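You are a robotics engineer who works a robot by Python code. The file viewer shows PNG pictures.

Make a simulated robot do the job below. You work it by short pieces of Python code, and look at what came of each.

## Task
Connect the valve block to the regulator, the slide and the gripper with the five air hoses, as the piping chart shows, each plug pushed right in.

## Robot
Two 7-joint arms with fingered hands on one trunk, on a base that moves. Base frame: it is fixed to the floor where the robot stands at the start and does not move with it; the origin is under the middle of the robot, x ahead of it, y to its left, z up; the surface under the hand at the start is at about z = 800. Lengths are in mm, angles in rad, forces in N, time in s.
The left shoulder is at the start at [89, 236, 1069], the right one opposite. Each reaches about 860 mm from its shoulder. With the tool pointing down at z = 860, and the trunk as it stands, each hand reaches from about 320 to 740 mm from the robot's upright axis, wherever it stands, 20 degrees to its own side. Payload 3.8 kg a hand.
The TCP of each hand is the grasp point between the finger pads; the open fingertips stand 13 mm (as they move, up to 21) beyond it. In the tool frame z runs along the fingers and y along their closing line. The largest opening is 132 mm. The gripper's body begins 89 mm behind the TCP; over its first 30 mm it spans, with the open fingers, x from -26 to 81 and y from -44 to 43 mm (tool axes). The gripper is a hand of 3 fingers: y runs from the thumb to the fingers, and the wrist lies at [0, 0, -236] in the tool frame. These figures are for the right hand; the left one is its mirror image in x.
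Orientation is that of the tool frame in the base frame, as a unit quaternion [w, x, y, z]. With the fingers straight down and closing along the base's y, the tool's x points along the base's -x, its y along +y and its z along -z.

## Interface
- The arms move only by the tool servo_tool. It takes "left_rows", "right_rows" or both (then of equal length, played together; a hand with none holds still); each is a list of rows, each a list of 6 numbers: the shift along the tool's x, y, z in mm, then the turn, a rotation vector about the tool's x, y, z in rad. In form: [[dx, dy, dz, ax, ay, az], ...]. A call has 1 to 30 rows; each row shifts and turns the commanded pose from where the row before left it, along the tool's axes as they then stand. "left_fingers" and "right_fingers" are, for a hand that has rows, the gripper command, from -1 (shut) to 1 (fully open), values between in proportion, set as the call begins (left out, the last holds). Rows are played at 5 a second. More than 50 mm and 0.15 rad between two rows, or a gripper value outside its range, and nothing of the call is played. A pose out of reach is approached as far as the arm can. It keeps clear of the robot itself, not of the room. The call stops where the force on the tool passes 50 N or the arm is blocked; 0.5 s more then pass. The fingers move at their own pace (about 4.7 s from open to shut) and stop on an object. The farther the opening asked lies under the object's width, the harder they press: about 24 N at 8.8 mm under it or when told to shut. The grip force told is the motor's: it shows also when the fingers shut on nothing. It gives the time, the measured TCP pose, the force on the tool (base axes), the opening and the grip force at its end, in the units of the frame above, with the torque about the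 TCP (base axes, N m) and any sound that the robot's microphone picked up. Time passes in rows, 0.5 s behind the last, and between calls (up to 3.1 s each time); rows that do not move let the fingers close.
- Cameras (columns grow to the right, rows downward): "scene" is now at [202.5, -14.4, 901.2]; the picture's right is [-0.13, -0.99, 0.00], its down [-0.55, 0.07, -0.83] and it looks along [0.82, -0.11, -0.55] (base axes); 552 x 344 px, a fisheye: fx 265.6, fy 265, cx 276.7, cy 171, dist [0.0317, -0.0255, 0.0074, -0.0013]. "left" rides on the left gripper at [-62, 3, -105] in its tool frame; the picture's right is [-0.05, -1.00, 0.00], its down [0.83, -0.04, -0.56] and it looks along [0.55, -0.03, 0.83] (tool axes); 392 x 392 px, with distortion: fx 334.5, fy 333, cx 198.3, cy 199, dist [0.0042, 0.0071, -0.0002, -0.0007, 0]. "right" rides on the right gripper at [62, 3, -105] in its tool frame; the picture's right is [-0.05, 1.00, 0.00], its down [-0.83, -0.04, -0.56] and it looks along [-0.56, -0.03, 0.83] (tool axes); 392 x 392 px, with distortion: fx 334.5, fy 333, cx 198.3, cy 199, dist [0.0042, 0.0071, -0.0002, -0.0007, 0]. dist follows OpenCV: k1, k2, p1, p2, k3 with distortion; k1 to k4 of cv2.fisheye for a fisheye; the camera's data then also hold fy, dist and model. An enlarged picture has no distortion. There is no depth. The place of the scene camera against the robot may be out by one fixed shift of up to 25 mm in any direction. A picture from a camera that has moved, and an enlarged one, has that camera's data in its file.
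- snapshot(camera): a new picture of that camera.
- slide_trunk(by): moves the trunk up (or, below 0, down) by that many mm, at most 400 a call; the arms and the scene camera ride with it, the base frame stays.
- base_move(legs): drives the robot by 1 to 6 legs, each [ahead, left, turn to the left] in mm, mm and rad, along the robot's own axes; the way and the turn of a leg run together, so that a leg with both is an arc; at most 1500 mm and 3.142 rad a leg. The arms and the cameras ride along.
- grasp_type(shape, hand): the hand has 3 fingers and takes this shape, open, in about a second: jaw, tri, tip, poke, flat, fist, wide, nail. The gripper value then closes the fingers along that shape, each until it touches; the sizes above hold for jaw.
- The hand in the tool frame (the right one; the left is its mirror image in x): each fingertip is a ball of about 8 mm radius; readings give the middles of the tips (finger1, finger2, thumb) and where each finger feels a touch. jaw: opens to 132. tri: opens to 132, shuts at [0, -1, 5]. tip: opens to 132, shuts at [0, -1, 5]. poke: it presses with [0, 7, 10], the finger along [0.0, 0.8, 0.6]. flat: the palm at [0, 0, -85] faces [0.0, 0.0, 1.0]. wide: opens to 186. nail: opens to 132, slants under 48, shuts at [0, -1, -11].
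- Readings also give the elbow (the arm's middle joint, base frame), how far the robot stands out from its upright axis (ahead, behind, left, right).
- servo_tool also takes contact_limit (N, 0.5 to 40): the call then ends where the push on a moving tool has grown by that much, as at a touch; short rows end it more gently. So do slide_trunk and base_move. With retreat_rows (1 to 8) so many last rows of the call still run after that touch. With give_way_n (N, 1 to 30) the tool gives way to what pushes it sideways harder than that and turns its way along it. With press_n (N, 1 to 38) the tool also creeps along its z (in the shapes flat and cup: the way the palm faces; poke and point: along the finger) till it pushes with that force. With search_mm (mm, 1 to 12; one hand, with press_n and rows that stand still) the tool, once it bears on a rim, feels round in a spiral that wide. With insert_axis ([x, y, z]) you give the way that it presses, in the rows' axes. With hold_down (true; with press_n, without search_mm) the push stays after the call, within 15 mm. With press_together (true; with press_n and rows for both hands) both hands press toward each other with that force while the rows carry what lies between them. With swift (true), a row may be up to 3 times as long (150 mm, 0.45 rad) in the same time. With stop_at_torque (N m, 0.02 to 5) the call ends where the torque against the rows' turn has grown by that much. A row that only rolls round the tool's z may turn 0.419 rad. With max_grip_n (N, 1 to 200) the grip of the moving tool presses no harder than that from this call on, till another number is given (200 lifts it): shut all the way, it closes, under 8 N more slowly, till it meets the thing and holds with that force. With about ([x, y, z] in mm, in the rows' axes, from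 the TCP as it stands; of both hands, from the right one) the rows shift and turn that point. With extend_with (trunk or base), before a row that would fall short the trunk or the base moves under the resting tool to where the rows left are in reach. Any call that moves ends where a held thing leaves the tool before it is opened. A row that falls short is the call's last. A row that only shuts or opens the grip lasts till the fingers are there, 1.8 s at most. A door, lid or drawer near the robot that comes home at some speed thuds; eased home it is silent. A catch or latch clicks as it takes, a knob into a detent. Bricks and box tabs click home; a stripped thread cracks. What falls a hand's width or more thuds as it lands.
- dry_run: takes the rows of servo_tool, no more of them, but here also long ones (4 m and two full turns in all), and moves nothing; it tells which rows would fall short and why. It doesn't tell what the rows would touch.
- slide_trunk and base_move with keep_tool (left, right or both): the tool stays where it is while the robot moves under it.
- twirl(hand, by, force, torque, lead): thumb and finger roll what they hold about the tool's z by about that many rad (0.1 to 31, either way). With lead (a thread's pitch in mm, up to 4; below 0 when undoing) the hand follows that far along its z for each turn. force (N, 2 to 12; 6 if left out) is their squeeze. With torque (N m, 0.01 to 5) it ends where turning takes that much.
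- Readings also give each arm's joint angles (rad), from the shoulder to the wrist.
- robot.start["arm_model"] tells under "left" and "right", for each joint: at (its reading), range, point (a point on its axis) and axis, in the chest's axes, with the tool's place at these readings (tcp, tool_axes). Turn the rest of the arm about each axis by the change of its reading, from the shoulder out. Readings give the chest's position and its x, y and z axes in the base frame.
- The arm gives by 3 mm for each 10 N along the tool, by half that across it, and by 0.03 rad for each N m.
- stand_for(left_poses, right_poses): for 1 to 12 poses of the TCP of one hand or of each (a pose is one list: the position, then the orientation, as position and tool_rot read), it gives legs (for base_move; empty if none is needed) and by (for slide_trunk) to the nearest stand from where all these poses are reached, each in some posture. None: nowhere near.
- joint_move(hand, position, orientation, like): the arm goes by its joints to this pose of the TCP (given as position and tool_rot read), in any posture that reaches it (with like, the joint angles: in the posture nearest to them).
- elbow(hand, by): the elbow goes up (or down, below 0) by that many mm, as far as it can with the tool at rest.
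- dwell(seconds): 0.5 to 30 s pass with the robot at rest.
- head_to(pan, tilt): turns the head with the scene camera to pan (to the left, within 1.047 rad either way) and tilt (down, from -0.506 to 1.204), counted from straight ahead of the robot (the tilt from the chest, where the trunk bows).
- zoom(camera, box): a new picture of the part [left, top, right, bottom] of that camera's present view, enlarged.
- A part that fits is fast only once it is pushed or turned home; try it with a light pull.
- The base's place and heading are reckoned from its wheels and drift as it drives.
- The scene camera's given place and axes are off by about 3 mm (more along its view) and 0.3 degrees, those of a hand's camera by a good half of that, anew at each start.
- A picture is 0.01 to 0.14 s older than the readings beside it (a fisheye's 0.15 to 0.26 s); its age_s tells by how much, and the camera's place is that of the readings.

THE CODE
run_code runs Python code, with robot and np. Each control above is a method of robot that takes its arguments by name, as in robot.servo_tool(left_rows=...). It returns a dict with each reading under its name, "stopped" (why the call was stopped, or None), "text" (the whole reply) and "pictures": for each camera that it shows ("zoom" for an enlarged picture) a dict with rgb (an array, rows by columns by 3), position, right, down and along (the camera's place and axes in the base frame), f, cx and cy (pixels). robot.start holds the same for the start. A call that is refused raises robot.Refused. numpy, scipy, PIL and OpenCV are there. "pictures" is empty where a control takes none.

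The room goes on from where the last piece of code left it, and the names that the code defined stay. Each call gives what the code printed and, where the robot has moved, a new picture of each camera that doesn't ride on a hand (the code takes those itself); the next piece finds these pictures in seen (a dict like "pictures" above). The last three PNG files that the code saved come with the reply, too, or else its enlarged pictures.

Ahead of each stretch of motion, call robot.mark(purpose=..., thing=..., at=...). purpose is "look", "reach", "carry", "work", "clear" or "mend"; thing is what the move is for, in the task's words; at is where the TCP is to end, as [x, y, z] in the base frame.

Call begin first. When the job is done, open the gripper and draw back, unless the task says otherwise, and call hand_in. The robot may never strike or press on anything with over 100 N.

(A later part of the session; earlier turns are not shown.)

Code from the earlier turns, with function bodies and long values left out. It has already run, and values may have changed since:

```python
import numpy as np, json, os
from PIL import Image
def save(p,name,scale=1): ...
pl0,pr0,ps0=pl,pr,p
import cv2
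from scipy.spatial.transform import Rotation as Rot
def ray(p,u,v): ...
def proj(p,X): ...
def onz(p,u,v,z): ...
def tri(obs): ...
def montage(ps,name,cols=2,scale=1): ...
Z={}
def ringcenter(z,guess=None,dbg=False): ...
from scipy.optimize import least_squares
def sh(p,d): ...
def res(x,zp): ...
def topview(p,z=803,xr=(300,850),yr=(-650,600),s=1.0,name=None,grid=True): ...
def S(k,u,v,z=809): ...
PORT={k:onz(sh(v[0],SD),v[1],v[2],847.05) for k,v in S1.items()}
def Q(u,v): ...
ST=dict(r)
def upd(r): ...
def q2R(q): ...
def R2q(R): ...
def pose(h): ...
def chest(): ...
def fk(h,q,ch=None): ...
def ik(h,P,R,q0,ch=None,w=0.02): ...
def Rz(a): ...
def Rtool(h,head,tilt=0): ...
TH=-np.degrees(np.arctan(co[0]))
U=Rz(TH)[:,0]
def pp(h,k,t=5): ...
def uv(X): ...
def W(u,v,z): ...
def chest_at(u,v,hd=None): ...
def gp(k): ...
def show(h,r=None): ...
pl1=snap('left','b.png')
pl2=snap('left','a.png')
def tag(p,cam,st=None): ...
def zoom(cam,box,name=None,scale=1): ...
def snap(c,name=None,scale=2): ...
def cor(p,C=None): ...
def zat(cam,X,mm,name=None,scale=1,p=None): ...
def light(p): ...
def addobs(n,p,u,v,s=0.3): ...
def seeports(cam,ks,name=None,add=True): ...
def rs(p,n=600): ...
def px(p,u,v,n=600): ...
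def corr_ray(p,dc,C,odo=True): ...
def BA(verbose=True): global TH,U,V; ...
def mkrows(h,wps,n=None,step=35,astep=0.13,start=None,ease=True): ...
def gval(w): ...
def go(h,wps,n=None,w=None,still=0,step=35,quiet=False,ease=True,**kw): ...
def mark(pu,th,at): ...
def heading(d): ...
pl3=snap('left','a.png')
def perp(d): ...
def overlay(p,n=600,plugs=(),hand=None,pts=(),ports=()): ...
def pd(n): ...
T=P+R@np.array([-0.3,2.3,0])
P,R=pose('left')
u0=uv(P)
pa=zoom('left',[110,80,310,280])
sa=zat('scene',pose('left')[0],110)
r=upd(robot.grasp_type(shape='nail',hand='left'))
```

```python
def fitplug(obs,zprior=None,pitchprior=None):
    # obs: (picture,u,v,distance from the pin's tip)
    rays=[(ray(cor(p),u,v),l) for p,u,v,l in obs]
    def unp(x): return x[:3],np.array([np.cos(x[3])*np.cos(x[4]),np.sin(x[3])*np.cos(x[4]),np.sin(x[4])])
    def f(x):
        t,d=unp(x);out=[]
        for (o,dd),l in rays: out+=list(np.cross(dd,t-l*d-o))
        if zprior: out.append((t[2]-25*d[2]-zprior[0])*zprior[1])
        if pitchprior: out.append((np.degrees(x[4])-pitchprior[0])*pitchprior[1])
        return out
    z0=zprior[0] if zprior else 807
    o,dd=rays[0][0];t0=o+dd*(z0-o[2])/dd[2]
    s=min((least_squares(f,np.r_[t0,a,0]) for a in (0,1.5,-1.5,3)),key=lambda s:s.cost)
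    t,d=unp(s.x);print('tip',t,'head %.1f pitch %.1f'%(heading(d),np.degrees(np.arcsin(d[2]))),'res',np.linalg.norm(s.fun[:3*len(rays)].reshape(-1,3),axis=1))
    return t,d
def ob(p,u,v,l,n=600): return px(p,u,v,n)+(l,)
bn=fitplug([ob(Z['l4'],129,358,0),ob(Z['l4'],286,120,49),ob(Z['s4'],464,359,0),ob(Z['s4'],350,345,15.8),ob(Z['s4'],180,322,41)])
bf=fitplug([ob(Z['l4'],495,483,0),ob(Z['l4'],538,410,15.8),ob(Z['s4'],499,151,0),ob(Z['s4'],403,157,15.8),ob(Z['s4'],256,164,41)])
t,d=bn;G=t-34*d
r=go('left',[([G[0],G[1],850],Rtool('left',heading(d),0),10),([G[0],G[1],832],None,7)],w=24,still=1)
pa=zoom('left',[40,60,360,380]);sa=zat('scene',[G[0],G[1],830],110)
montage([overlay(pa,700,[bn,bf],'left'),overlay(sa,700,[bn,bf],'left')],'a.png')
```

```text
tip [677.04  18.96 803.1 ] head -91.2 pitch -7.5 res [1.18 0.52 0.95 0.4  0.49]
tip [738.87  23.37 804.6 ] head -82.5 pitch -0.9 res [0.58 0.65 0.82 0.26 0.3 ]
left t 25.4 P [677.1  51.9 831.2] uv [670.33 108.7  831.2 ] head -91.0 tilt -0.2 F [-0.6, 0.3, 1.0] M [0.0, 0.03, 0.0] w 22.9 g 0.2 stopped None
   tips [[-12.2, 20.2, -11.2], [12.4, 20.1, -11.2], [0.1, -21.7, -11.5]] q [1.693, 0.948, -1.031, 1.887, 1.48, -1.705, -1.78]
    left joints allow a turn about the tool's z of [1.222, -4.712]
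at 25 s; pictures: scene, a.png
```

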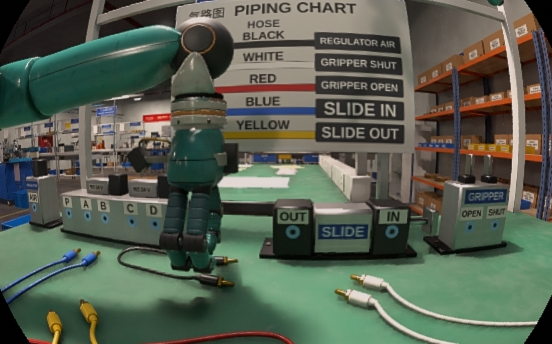

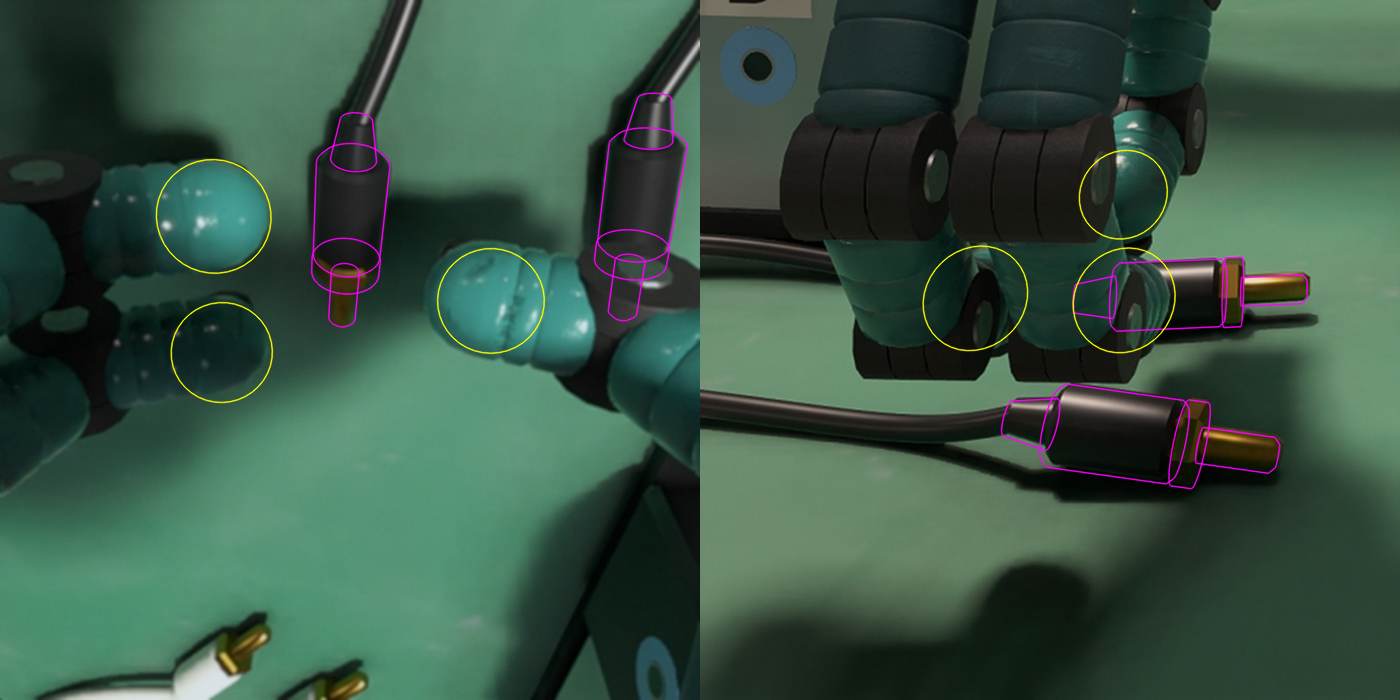

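```python
def ontoolx(p,u,v,n,x,PR):
    o,d=ray(cor(p),*px(p,u,v,n)[1:]);P,R=PR;o=R.T@(o-P);d=R.T@d;return o+d*(x-o[0])/d[0]
PR=pose('left')
print('nail distal',ontoolx(pa,37,172,700,-22.3,PR),ontoolx(pa,62,320,700,1.7,PR),'thumb',ontoolx(pa,640,268,700,-10.3,PR))
print(ontoolx(sa,433,325,700,22.3,PR),ontoolx(sa,283,320,700,-1.7,PR),'mid',ontoolx(sa,398,178,700,22.3,PR),ontoolx(sa,236,175,700,-1.7,PR),ontoolx(sa,498,128,700,10.3,PR))
PR3=(np.array([675.4,53.2,836.8]),q2R([0,.769,-.639,-.001]))
print('jaw',ontoolx(Z['l3'],960,487,1000,-10.3,PR3),ontoolx(Z['s3'],376,325,828,-1.7,PR3),ontoolx(Z['s3'],358,72,828,-1.7,PR3))
print(PR[1].T@(bn[0]-PR[0]),PR[1].T@bn[1],PR[1].T@(bf[0]-30*bf[1]-PR[0]))
pr_=snap('right');print(proj(cor(pr_),PR[0]))
zoom('right',[292,0,392,140],'a.png',2);
```

```text
nail distal [-22.3   40.19 -20.74] [  1.7   41.64 -18.77] thumb [-10.3  -40.33 -17.4 ]
[ 22.3   48.85 -21.6 ] [ -1.7   43.86 -19.44] mid [ 22.3   63.24 -49.75] [ -1.7   58.61 -47.94] [ 10.3  -39.22 -18.06]
jaw [-10.3  -32.15 -15.97] [ -1.7   47.31 -17.41] [ -1.7   53.05 -46.47]
[33.05 -0.46 27.96] [0.99 0.   0.13] [ -2.08 -57.79  26.23]
[394.1   89.31]
at 25 s; pictures: a.png
```

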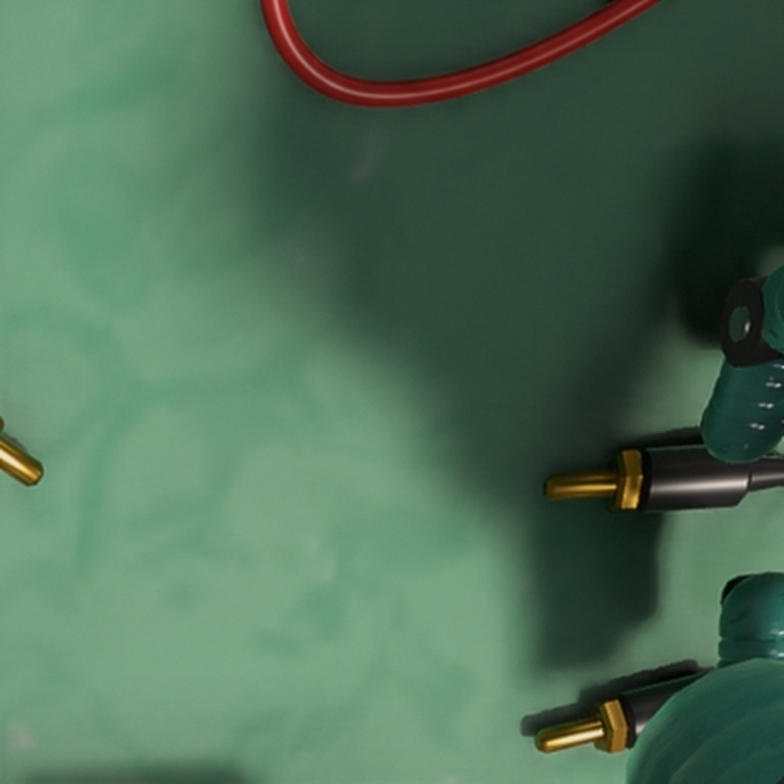

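```python
P,R=pose('left');T=P+R@np.array([-1.2,0.4,0])
r=go('left',[([T[0],T[1],806],None,3),([T[0],T[1],794],None,6)],contact_limit=3,ease=False)
r=upd(robot.servo_tool(left_rows=[[0.]*6]*6,left_fingers=-1,max_grip_n=5,press_n=3));show('left',r)
pa=zoom('left',[110,80,310,280]);sa=zat('scene',[T[0],T[1],812],90)
montage([overlay(pa,700,[bn],'left'),overlay(sa,700,[bn],'left')],'a.png')
```

```text
left t 28.2 P [676.5  51.6 797.7] uv [669.76 108.35 797.7 ] head -91.0 tilt -0.2 F [-0.6, 0.5, 0.4] M [-0.03, 0.03, 0.0] w 23.0 g 0.1 stopped stopped in row 9 (left hand): the force on the tool changed by as much as was asked; the commanded pose now lies on the row's line, as far along as the tool got
   tips [[-12.2, 20.2, -11.2], [12.4, 20.1, -11.2], [0.1, -21.7, -11.5]] q [1.635, 0.932, -1.063, 1.88, 1.414, -1.656, -1.792]
    left_touch [None, [12.4, 17.4, -2.9], None]
    left joints allow a turn about the tool's z of [1.222, -4.887]
    stopped in row 9 (left hand) the force on the tool changed by as much as was asked; the commanded pose now lies on the row's line, as far along as the tool got
left t 30.3 P [677.3  53.6 796.7] uv [670.39 110.41 796.7 ] head -91.0 tilt -0.2 F [-0.3, -0.1, 2.4] M [0.0, -0.01, 0.01] w 9.4 g 5.0 stopped None
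   tips [[-13.2, 10.2, -10.2], [11.3, 11.9, -10.4], [-0.4, -14.2, -12.4]] q [1.634, 0.934, -1.063, 1.881, 1.412, -1.655, -1.792]
    left_mean force [-0.22, -0.01, 2.74]
    left_touch [[-7.2, 8.0, -9.2], [11.5, 7.8, -9.1], [0.2, -8.8, -10.1]]
    right_mean force [-0.02, 0.11, 0.1]
    left joints allow a turn about the tool's z of [1.222, -4.887]
at 30 s; pictures: scene, a.png
```

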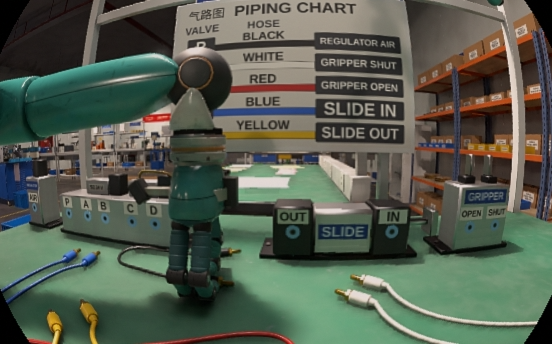

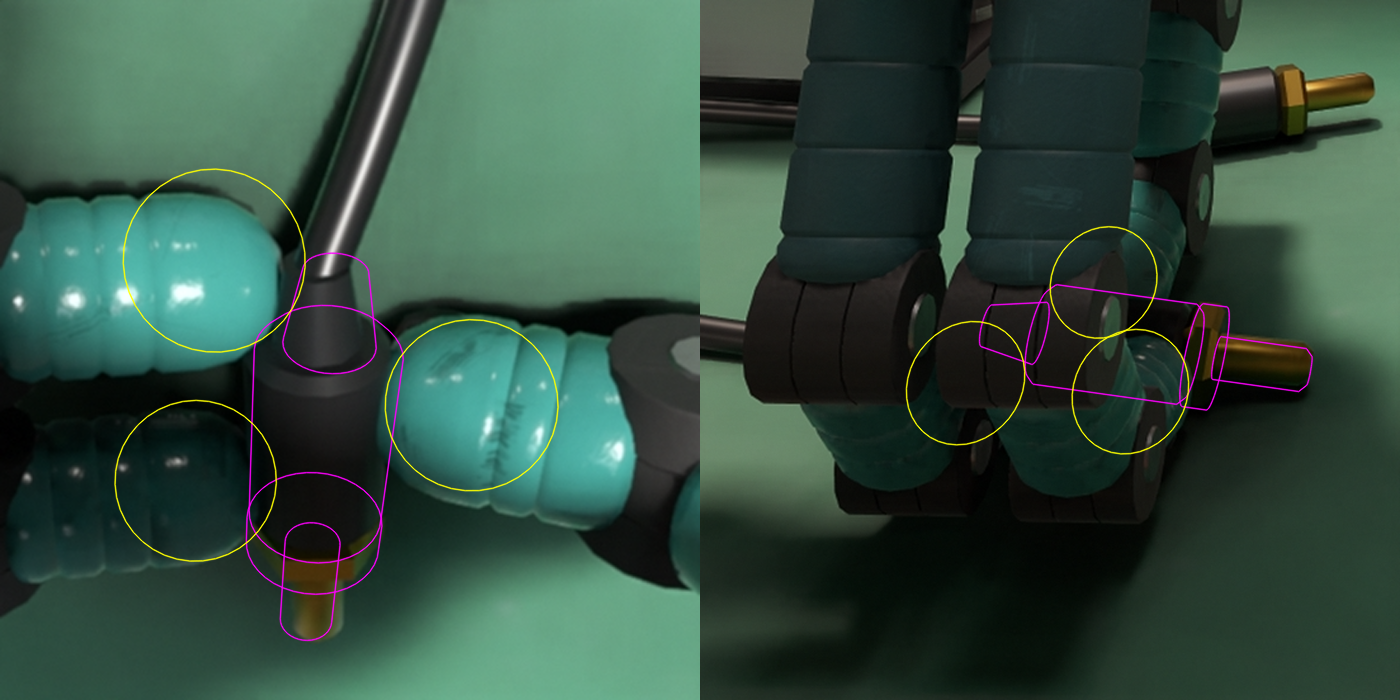

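```python
mark('carry','black hose plug',PORT['P']-45*U+[0,0,-8])
pa0=pa
r=upd(robot.servo_tool(left_rows=[[0,0,-4,0,0,0]]+[[0,0,-8,0,0,0]]*2));show('left',r)
pa=zoom('left',[110,80,310,280]);sa=zat('scene',pose('left')[0]+[0,0,10],90)
montage([overlay(pa,700,[],'left'),overlay(sa,700,[],'left')],'a.png')
```

```text
left t 31.4 P [675.8  51.9 815.3] uv [669.04 108.59 815.3 ] head -91.0 tilt -0.2 F [-0.6, -0.6, -0.1] M [0.01, 0.0, -0.01] w 8.4 g 3.1 stopped None
   tips [[-13.2, 10.2, -10.2], [11.3, 11.9, -10.4], [-0.4, -14.2, -12.4]] q [1.66, 0.942, -1.042, 1.888, 1.445, -1.682, -1.785]
    left_touch [[-6.0, 7.2, -10.9], [11.0, 5.8, -11.2], [1.0, -7.0, -12.4]]
    left joints allow a turn about the tool's z of [1.222, -4.887]
at 31 s; pictures: scene, a.png
```

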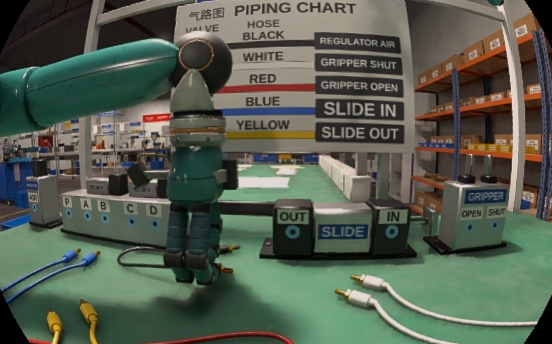

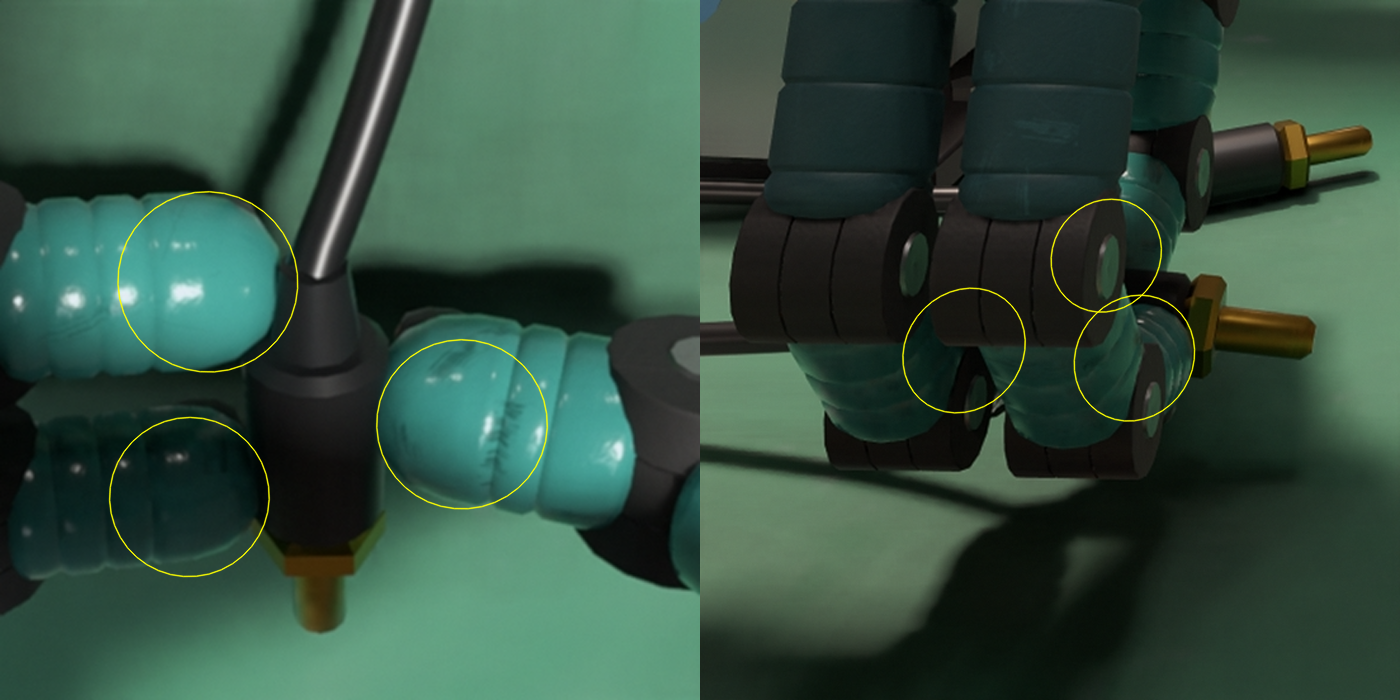

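```python
def camM(p): return np.stack([p['right'],p['down'],p['along']],1)
R0=q2R([0,0,1,0])
CT={'left':(R0.T@(pl0['position']-np.array([372,232.5,987.9])),R0.T@camM(pl0)),'right':(R0.T@(pr0['position']-np.array([422.9,-119,1125.1])),R0.T@camM(pr0))}
print(CT)
def toolpose(p,h=None):
    c,M=CT[h or p['cam']];R=camM(p)@M.T;return np.array(p['position'])-R@c,R
for p_,Pm in ((pl1,[480.2,123.7,934.6]),(pl2,[675.1,63.7,936.1]),(pl3,[675.4,53.2,836.8]),(Z['l4'],[666.7,77.6,867.1]),(pa0,[677.3,53.6,796.7]),(pa,[675.8,51.9,815.3])):
    P,R=toolpose(p_,'left');print(P,R.T@(P-Pm),heading(R[:,0]),np.degrees(R[2,:2]))
print(toolpose(pr_)[0],ST['right_position'])
print(robot.snapshot(camera='left').keys())
print(robot.dry_run(left_rows=[[0,0,0,0,0,0]])['text'])
```

```text
{'left': (array([ -63. ,    4.1, -103.8]), array([[-0.05,  0.83,  0.55],
       [-1.  , -0.04, -0.03],
       [-0.  , -0.55,  0.83]])), 'right': (array([  61.7,    3. , -107.3]), array([[-0.05, -0.83, -0.55],
       [ 1.  , -0.05, -0.03],
       [-0.  , -0.55,  0.83]]))}
[481.34 124.91 935.33] [-0.81 -1.41 -0.8 ] -75.31128389508143 [ 5.1  -0.18]
[675.42  63.84 934.96] [-0.19 -0.34  1.13] -80.37582593857188 [ 4.97 -0.04]
[677.78  52.32 837.4 ] [ 1.3  -2.18 -0.61] -79.34313293779626 [-0.08  0.21]
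[666.31  77.28 866.83] [0.14 0.49 0.28] -67.06610038928072 [ 1.79 -0.08]
[677.84  51.99 796.55] [ 1.6  -0.57  0.15] -91.13213268313528 [-0.15 -0.05]
[676.99  52.53 815.25] [-0.65 -1.18  0.05] -90.92725477381067 [-0.05 -0.12]
[ 597.5  -173.82 1126.04] [597.8, -174.1, 1126.2]
dict_keys(['stopped', 'text', 'taken', 'pictures'])
every row is in reach
left fingertips at the last pose, as now bent (base frame): [[666.0, 65.0, 826.0], [664.0, 41.0, 826.0], [690.0, 53.0, 827.0]]
at 33 s; pictures: scene
```

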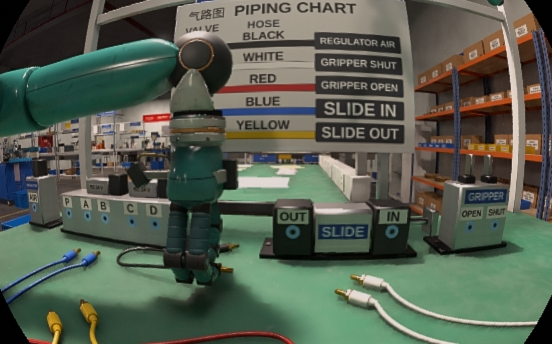

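```python
CT['left']=(np.array([-62.7,3.4,-103.9]),CT['left'][1])
r=go('left',[(W(640,140,845),Rtool('left',-82,2)),(W(590,300,865),Rtool('left',-40,6))],step=25)
pa=zoom('left',[110,80,310,280]);montage([rs(pa,700),rs(snap('left'),700)],'a.png');snap('scene','b.png',2.5);
```

```text
left t 35.5 P [613.2 249.4 865.1] uv [590.04 300.12 865.1 ] head -40.1 tilt 5.9 F [-0.1, 0.1, 0.4] M [-0.02, -0.03, 0.0] w 8.4 g 3.6 stopped None
   tips [[-13.2, 10.2, -10.2], [11.5, 11.6, -11.9], [0.2, -15.8, -11.1]] q [1.297, 1.759, -0.744, 2.286, 1.705, -1.379, -1.243]
    left_touch [[-5.3, 5.6, -10.2], [10.7, 4.9, -11.0], [1.3, -8.2, -12.6]]
    left joints allow a turn about the tool's z of [1.745, -4.189]
at 36 s; pictures: scene, a.png, b.png
```

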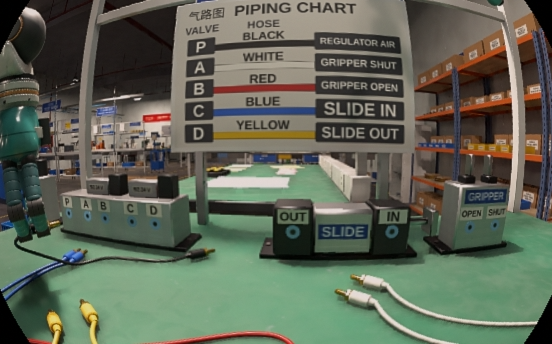

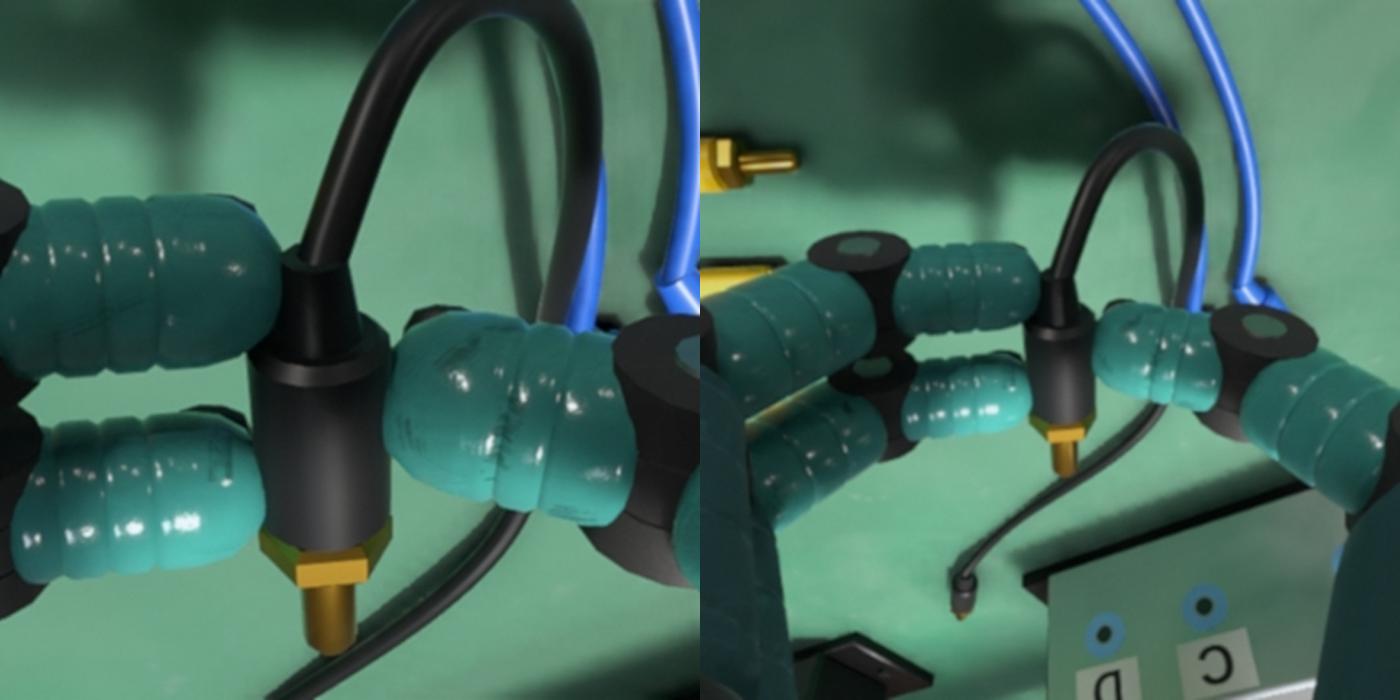

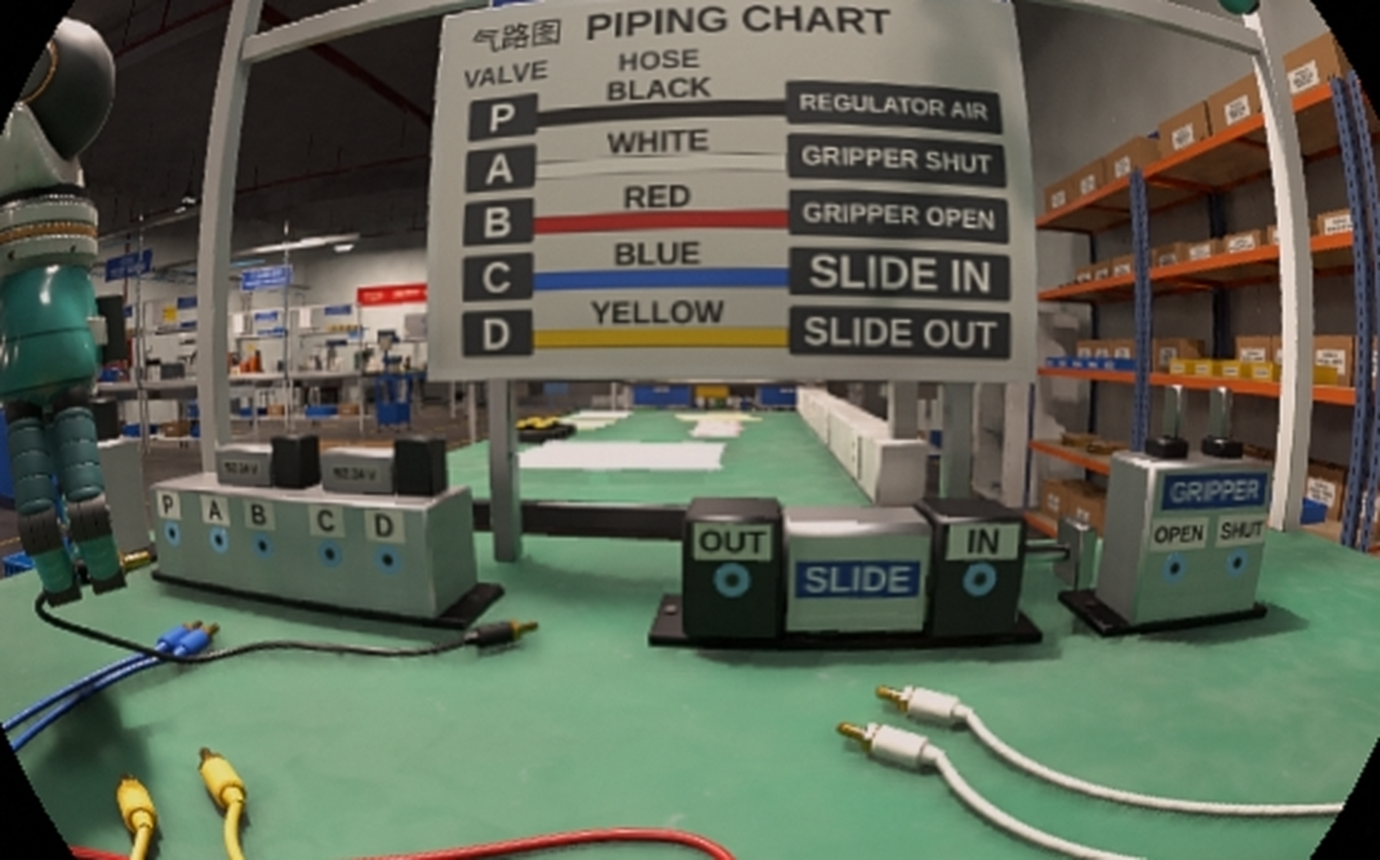

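```python
o,i=seeports('left',['C','D'])
r=go('left',[(W(525,335,915),Rtool('left',-35,4))],step=20,max_grip_n=10)
pa=zoom('left',[110,80,310,280]);montage([rs(pa,700),rs(snap('left'),700)],'a.png');zoom('scene',[0,150,260,344],'b.png',2);
```

```text
left t 40.8 P [552.4 290.5 912.9] uv [525.99 335.96 912.9 ] head -35.2 tilt 4.0 F [0.3, 0.9, -0.1] M [-0.01, 0.0, 0.02] w 8.1 g 7.0 stopped None
   tips [[-11.5, 10.8, -11.0], [12.4, 11.6, -11.5], [-0.1, -13.9, -12.3]] q [1.356, 2.133, -0.775, 2.417, 1.958, -1.285, -1.332]
    left_touch [[-6.6, 7.1, -12.3], [10.9, 4.5, -11.4], [0.8, -7.5, -12.0]]
    left joints allow a turn about the tool's z of [1.571, -4.538]
at 41 s; pictures: scene, a.png, b.png
```

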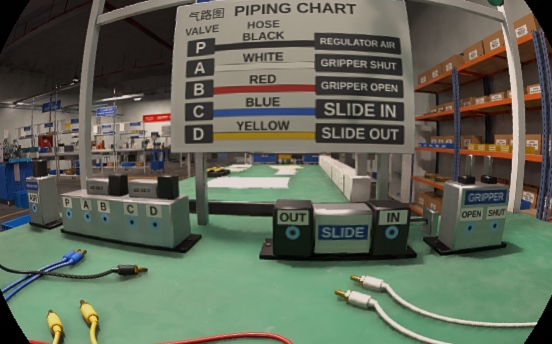

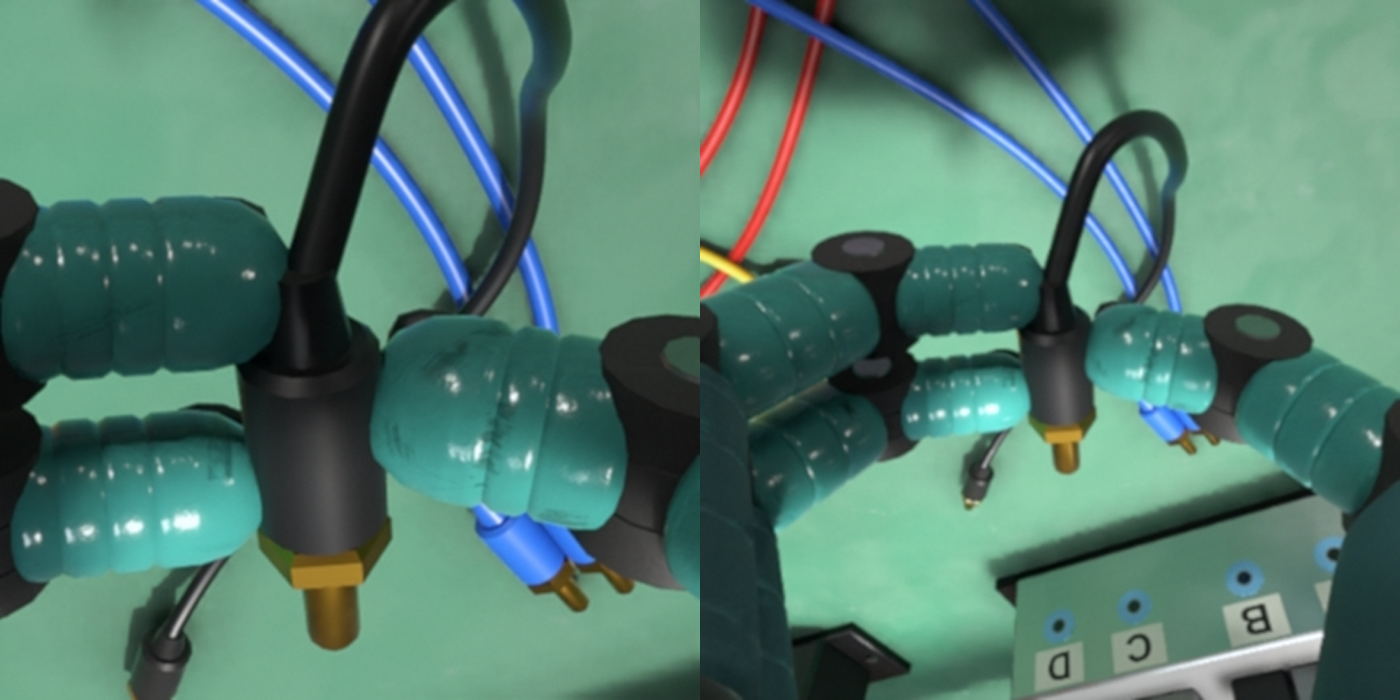

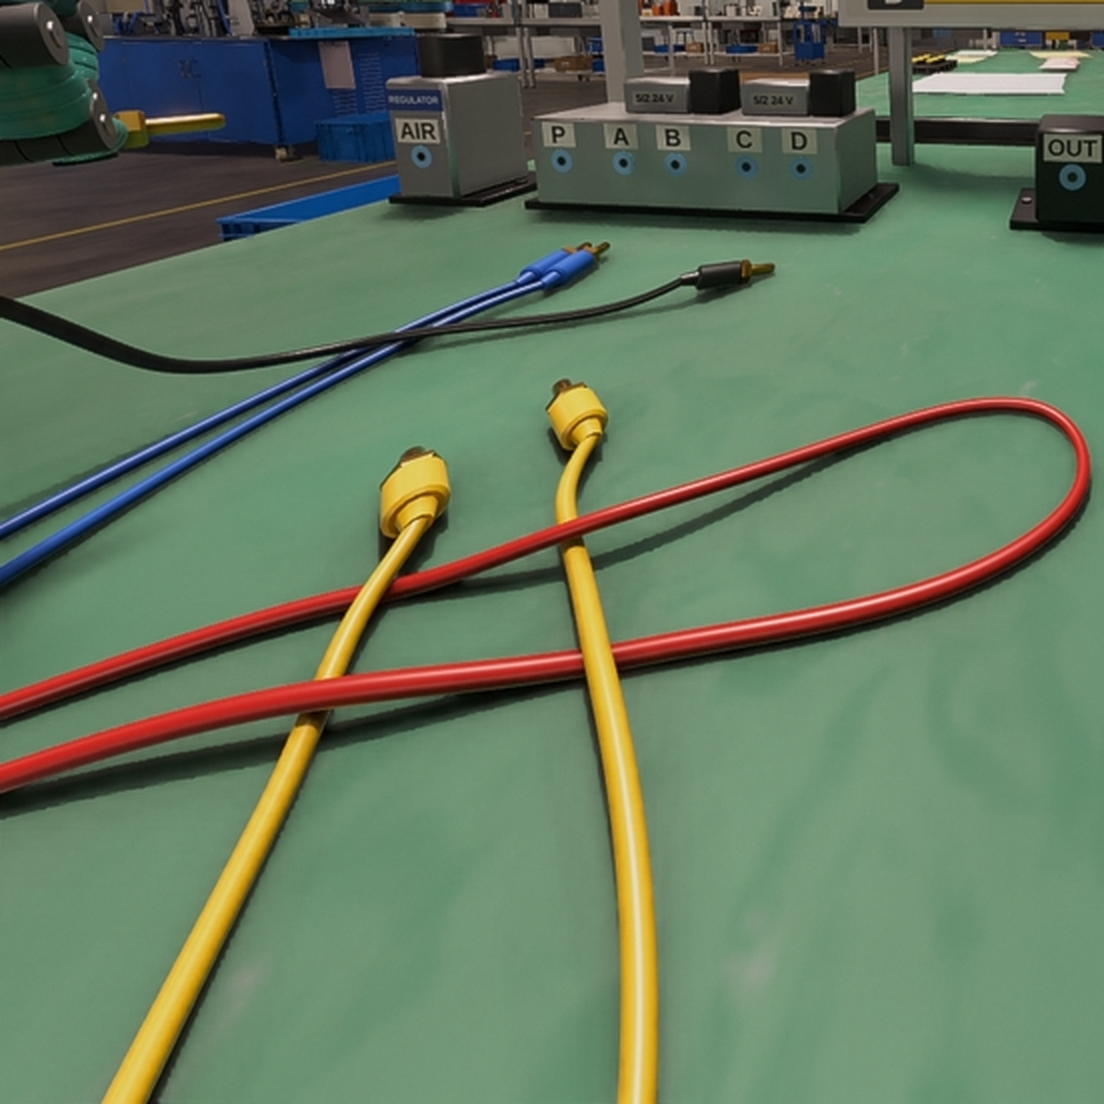

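```python
o,i=seeports('left',['B','C','D'])
def portpose(h,k,tip,dr,gap,roll=0):
    # tool pose that puts the pin (tip, dr in the tool frame) on the port's axis, gap mm before the face
    Rb=Rtool(h,TH,0);dw=Rb@dr;ax=np.cross(dw,U);R=Rot.from_rotvec(ax/max(np.linalg.norm(ax),1e-9)*np.arcsin(np.linalg.norm(ax))).as_matrix()@Rb
    R=Rot.from_rotvec(U*np.radians(roll)).as_matrix()@R
    return PORT[k]-gap*U-R@np.array(tip),R
def unit(v): v=np.array(v,float);return v/np.linalg.norm(v)
Pp,Rp=portpose('left','P',[36,-3,-10],unit([1,-0.07,0.05]),25)
r=go('left',[(W(630,410,895),Rtool('left',-15,4)),(Pp,Rp,4)],step=22)
pa=zoom('left',[100,130,310,340]);sa=zat('scene',PORT['P']-25*U,70)
montage([overlay(pa,700,ports=['P']),overlay(sa,700,ports=['P'])],'a.png');zoom('scene',[0,150,260,344],'b.png',1.5);snap('left','c.png');
```

```text
left t 43.5 P [727.3 365.8 832.9] uv [693.94 425.71 832.9 ] head -8.8 tilt 2.9 F [0.0, 0.3, 0.6] M [0.0, 0.02, 0.01] w 8.1 g 6.9 stopped None
   tips [[-11.5, 10.8, -11.0], [12.4, 11.6, -11.5], [-0.1, -13.9, -12.3]] q [1.285, 1.614, -0.815, 1.705, 1.625, -1.459, -1.182]
    left_touch [[-5.7, 7.1, -10.8], [11.1, 5.2, -11.0], [0.6, -7.3, -11.8]]
    left joints allow a turn about the tool's z of [1.745, -4.189]
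at 44 s; pictures: scene, a.png, b.png, c.png
```

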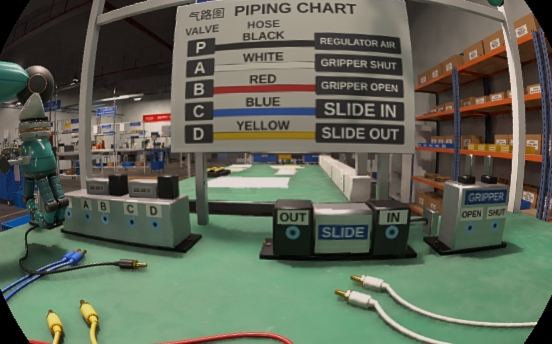

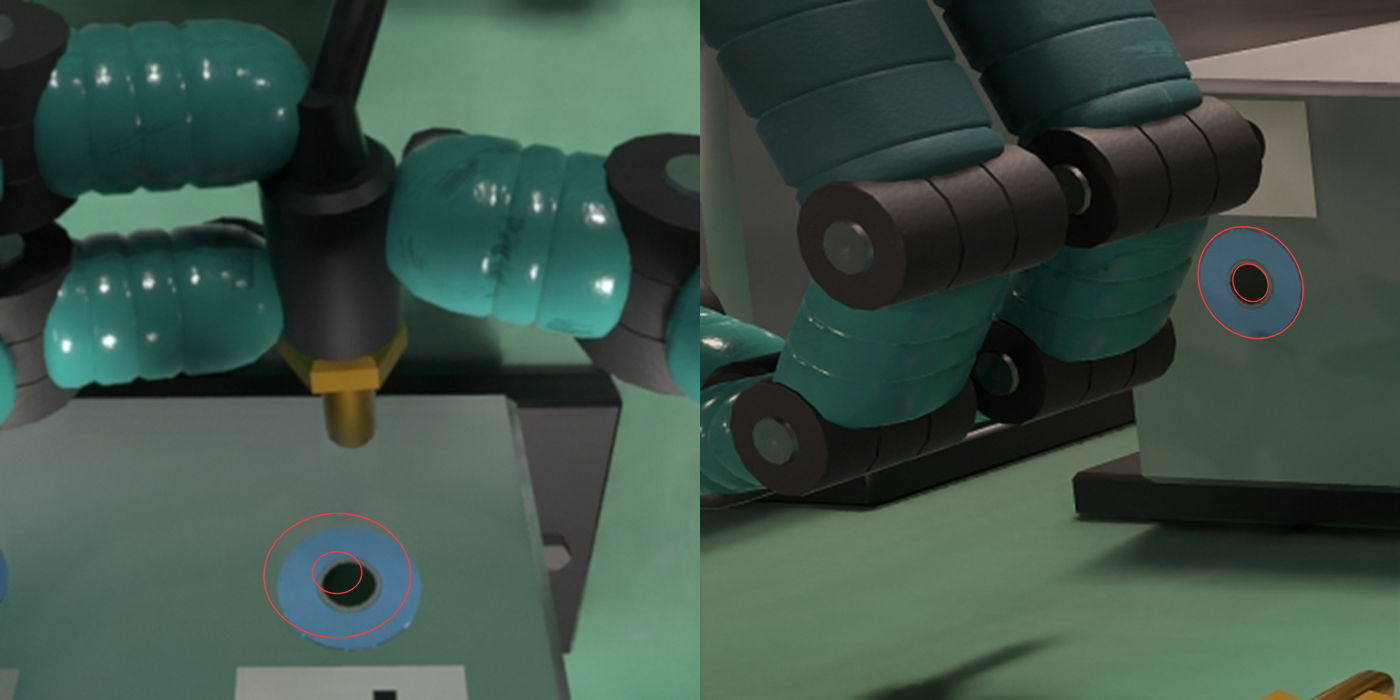

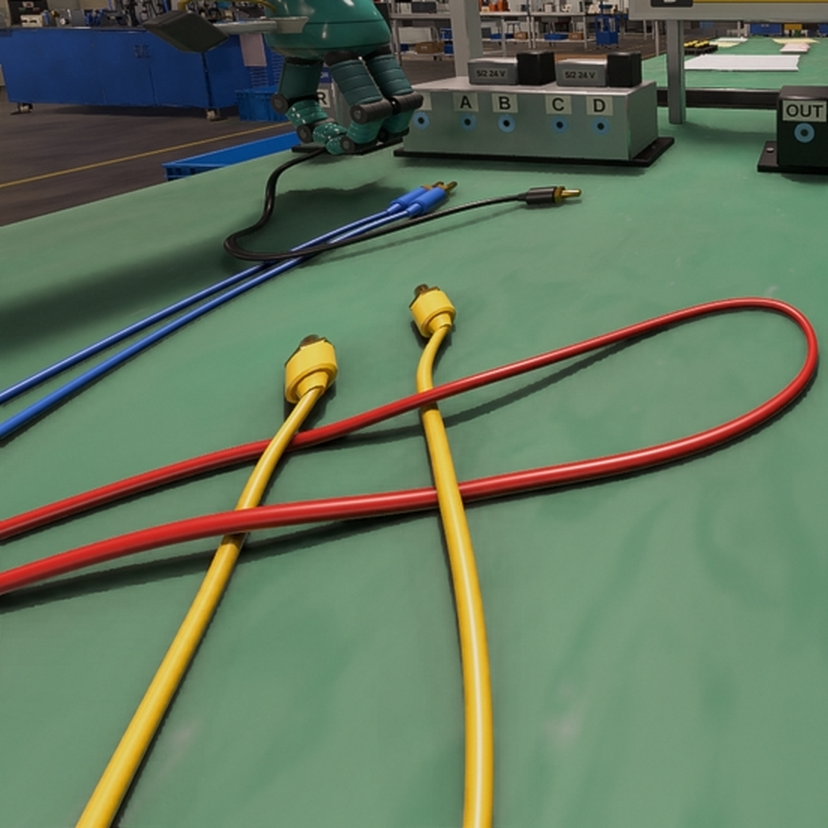

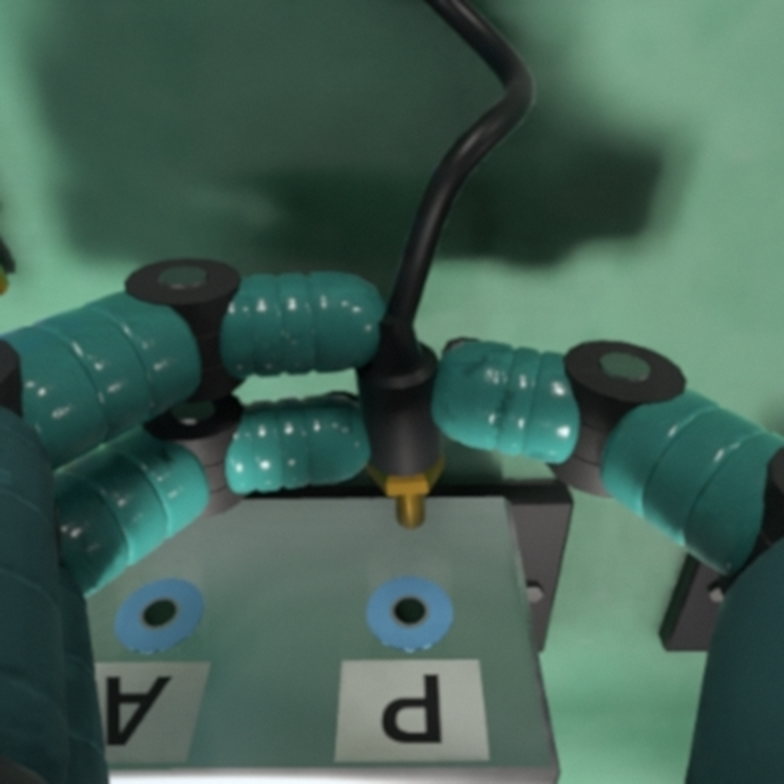

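```python
def hires(cam,box,mag=6):
    N=552 if cam=='scene' else 392;T=int(N/mag)
    nx=max(1,int(np.ceil((box[2]-box[0])/(T-6))));ny=max(1,int(np.ceil((box[3]-box[1])/(T-6))))
    xs=np.linspace(box[0]-2,box[2]+2-T,nx) if nx>1 else [(box[0]+box[2]-T)/2];ys=np.linspace(box[1]-2,box[3]+2-T,ny) if ny>1 else [(box[1]+box[3]-T)/2]
    f=334.5*mag;cx=(198.3-box[0])*mag;cy=(199-box[1])*mag
    Wd,Hd=int((box[2]-box[0])*mag),int((box[3]-box[1])*mag);acc=np.zeros((Hd,Wd,3));wt=np.zeros((Hd,Wd))
    ramp=np.minimum(np.arange(N),np.arange(N)[::-1]).clip(0,25).astype(np.float32);w0=np.outer(ramp,ramp)
    for x in xs:
        for y in ys:
            z=zoom(cam,[x,y,x+T,y+T]);s=f/z['f'];A=np.array([[s,0,cx-s*z['cx']],[0,s,cy-s*z['cy']]])
            w=cv2.warpAffine(w0,A,(Wd,Hd));acc+=cv2.warpAffine(np.asarray(z['rgb']).astype(np.float32),A,(Wd,Hd),flags=cv2.INTER_CUBIC,borderMode=cv2.BORDER_REPLICATE)*w[...,None];wt+=w
    q=dict(z);q.update(rgb=np.clip(acc/np.maximum(wt,1e-6)[...,None],0,255).astype(np.uint8),f=f,cx=cx,cy=cy);return q
hp=hires('left',[165,145,240,335])
def gam(im,g=0.6): return (255*(np.asarray(im)/255.)**g).astype(np.uint8)
Image.fromarray(gam(hp['rgb'])).save('a.png')
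montage([gam(rs(Z['s2_bk'],1200))],'b.png',cols=1)
zw=zat('right',[660,-130,807],80);montage([rs(zw,1176)],'c.png',cols=1)
```

```text
at 44 s; pictures: a.png, b.png, c.png
```

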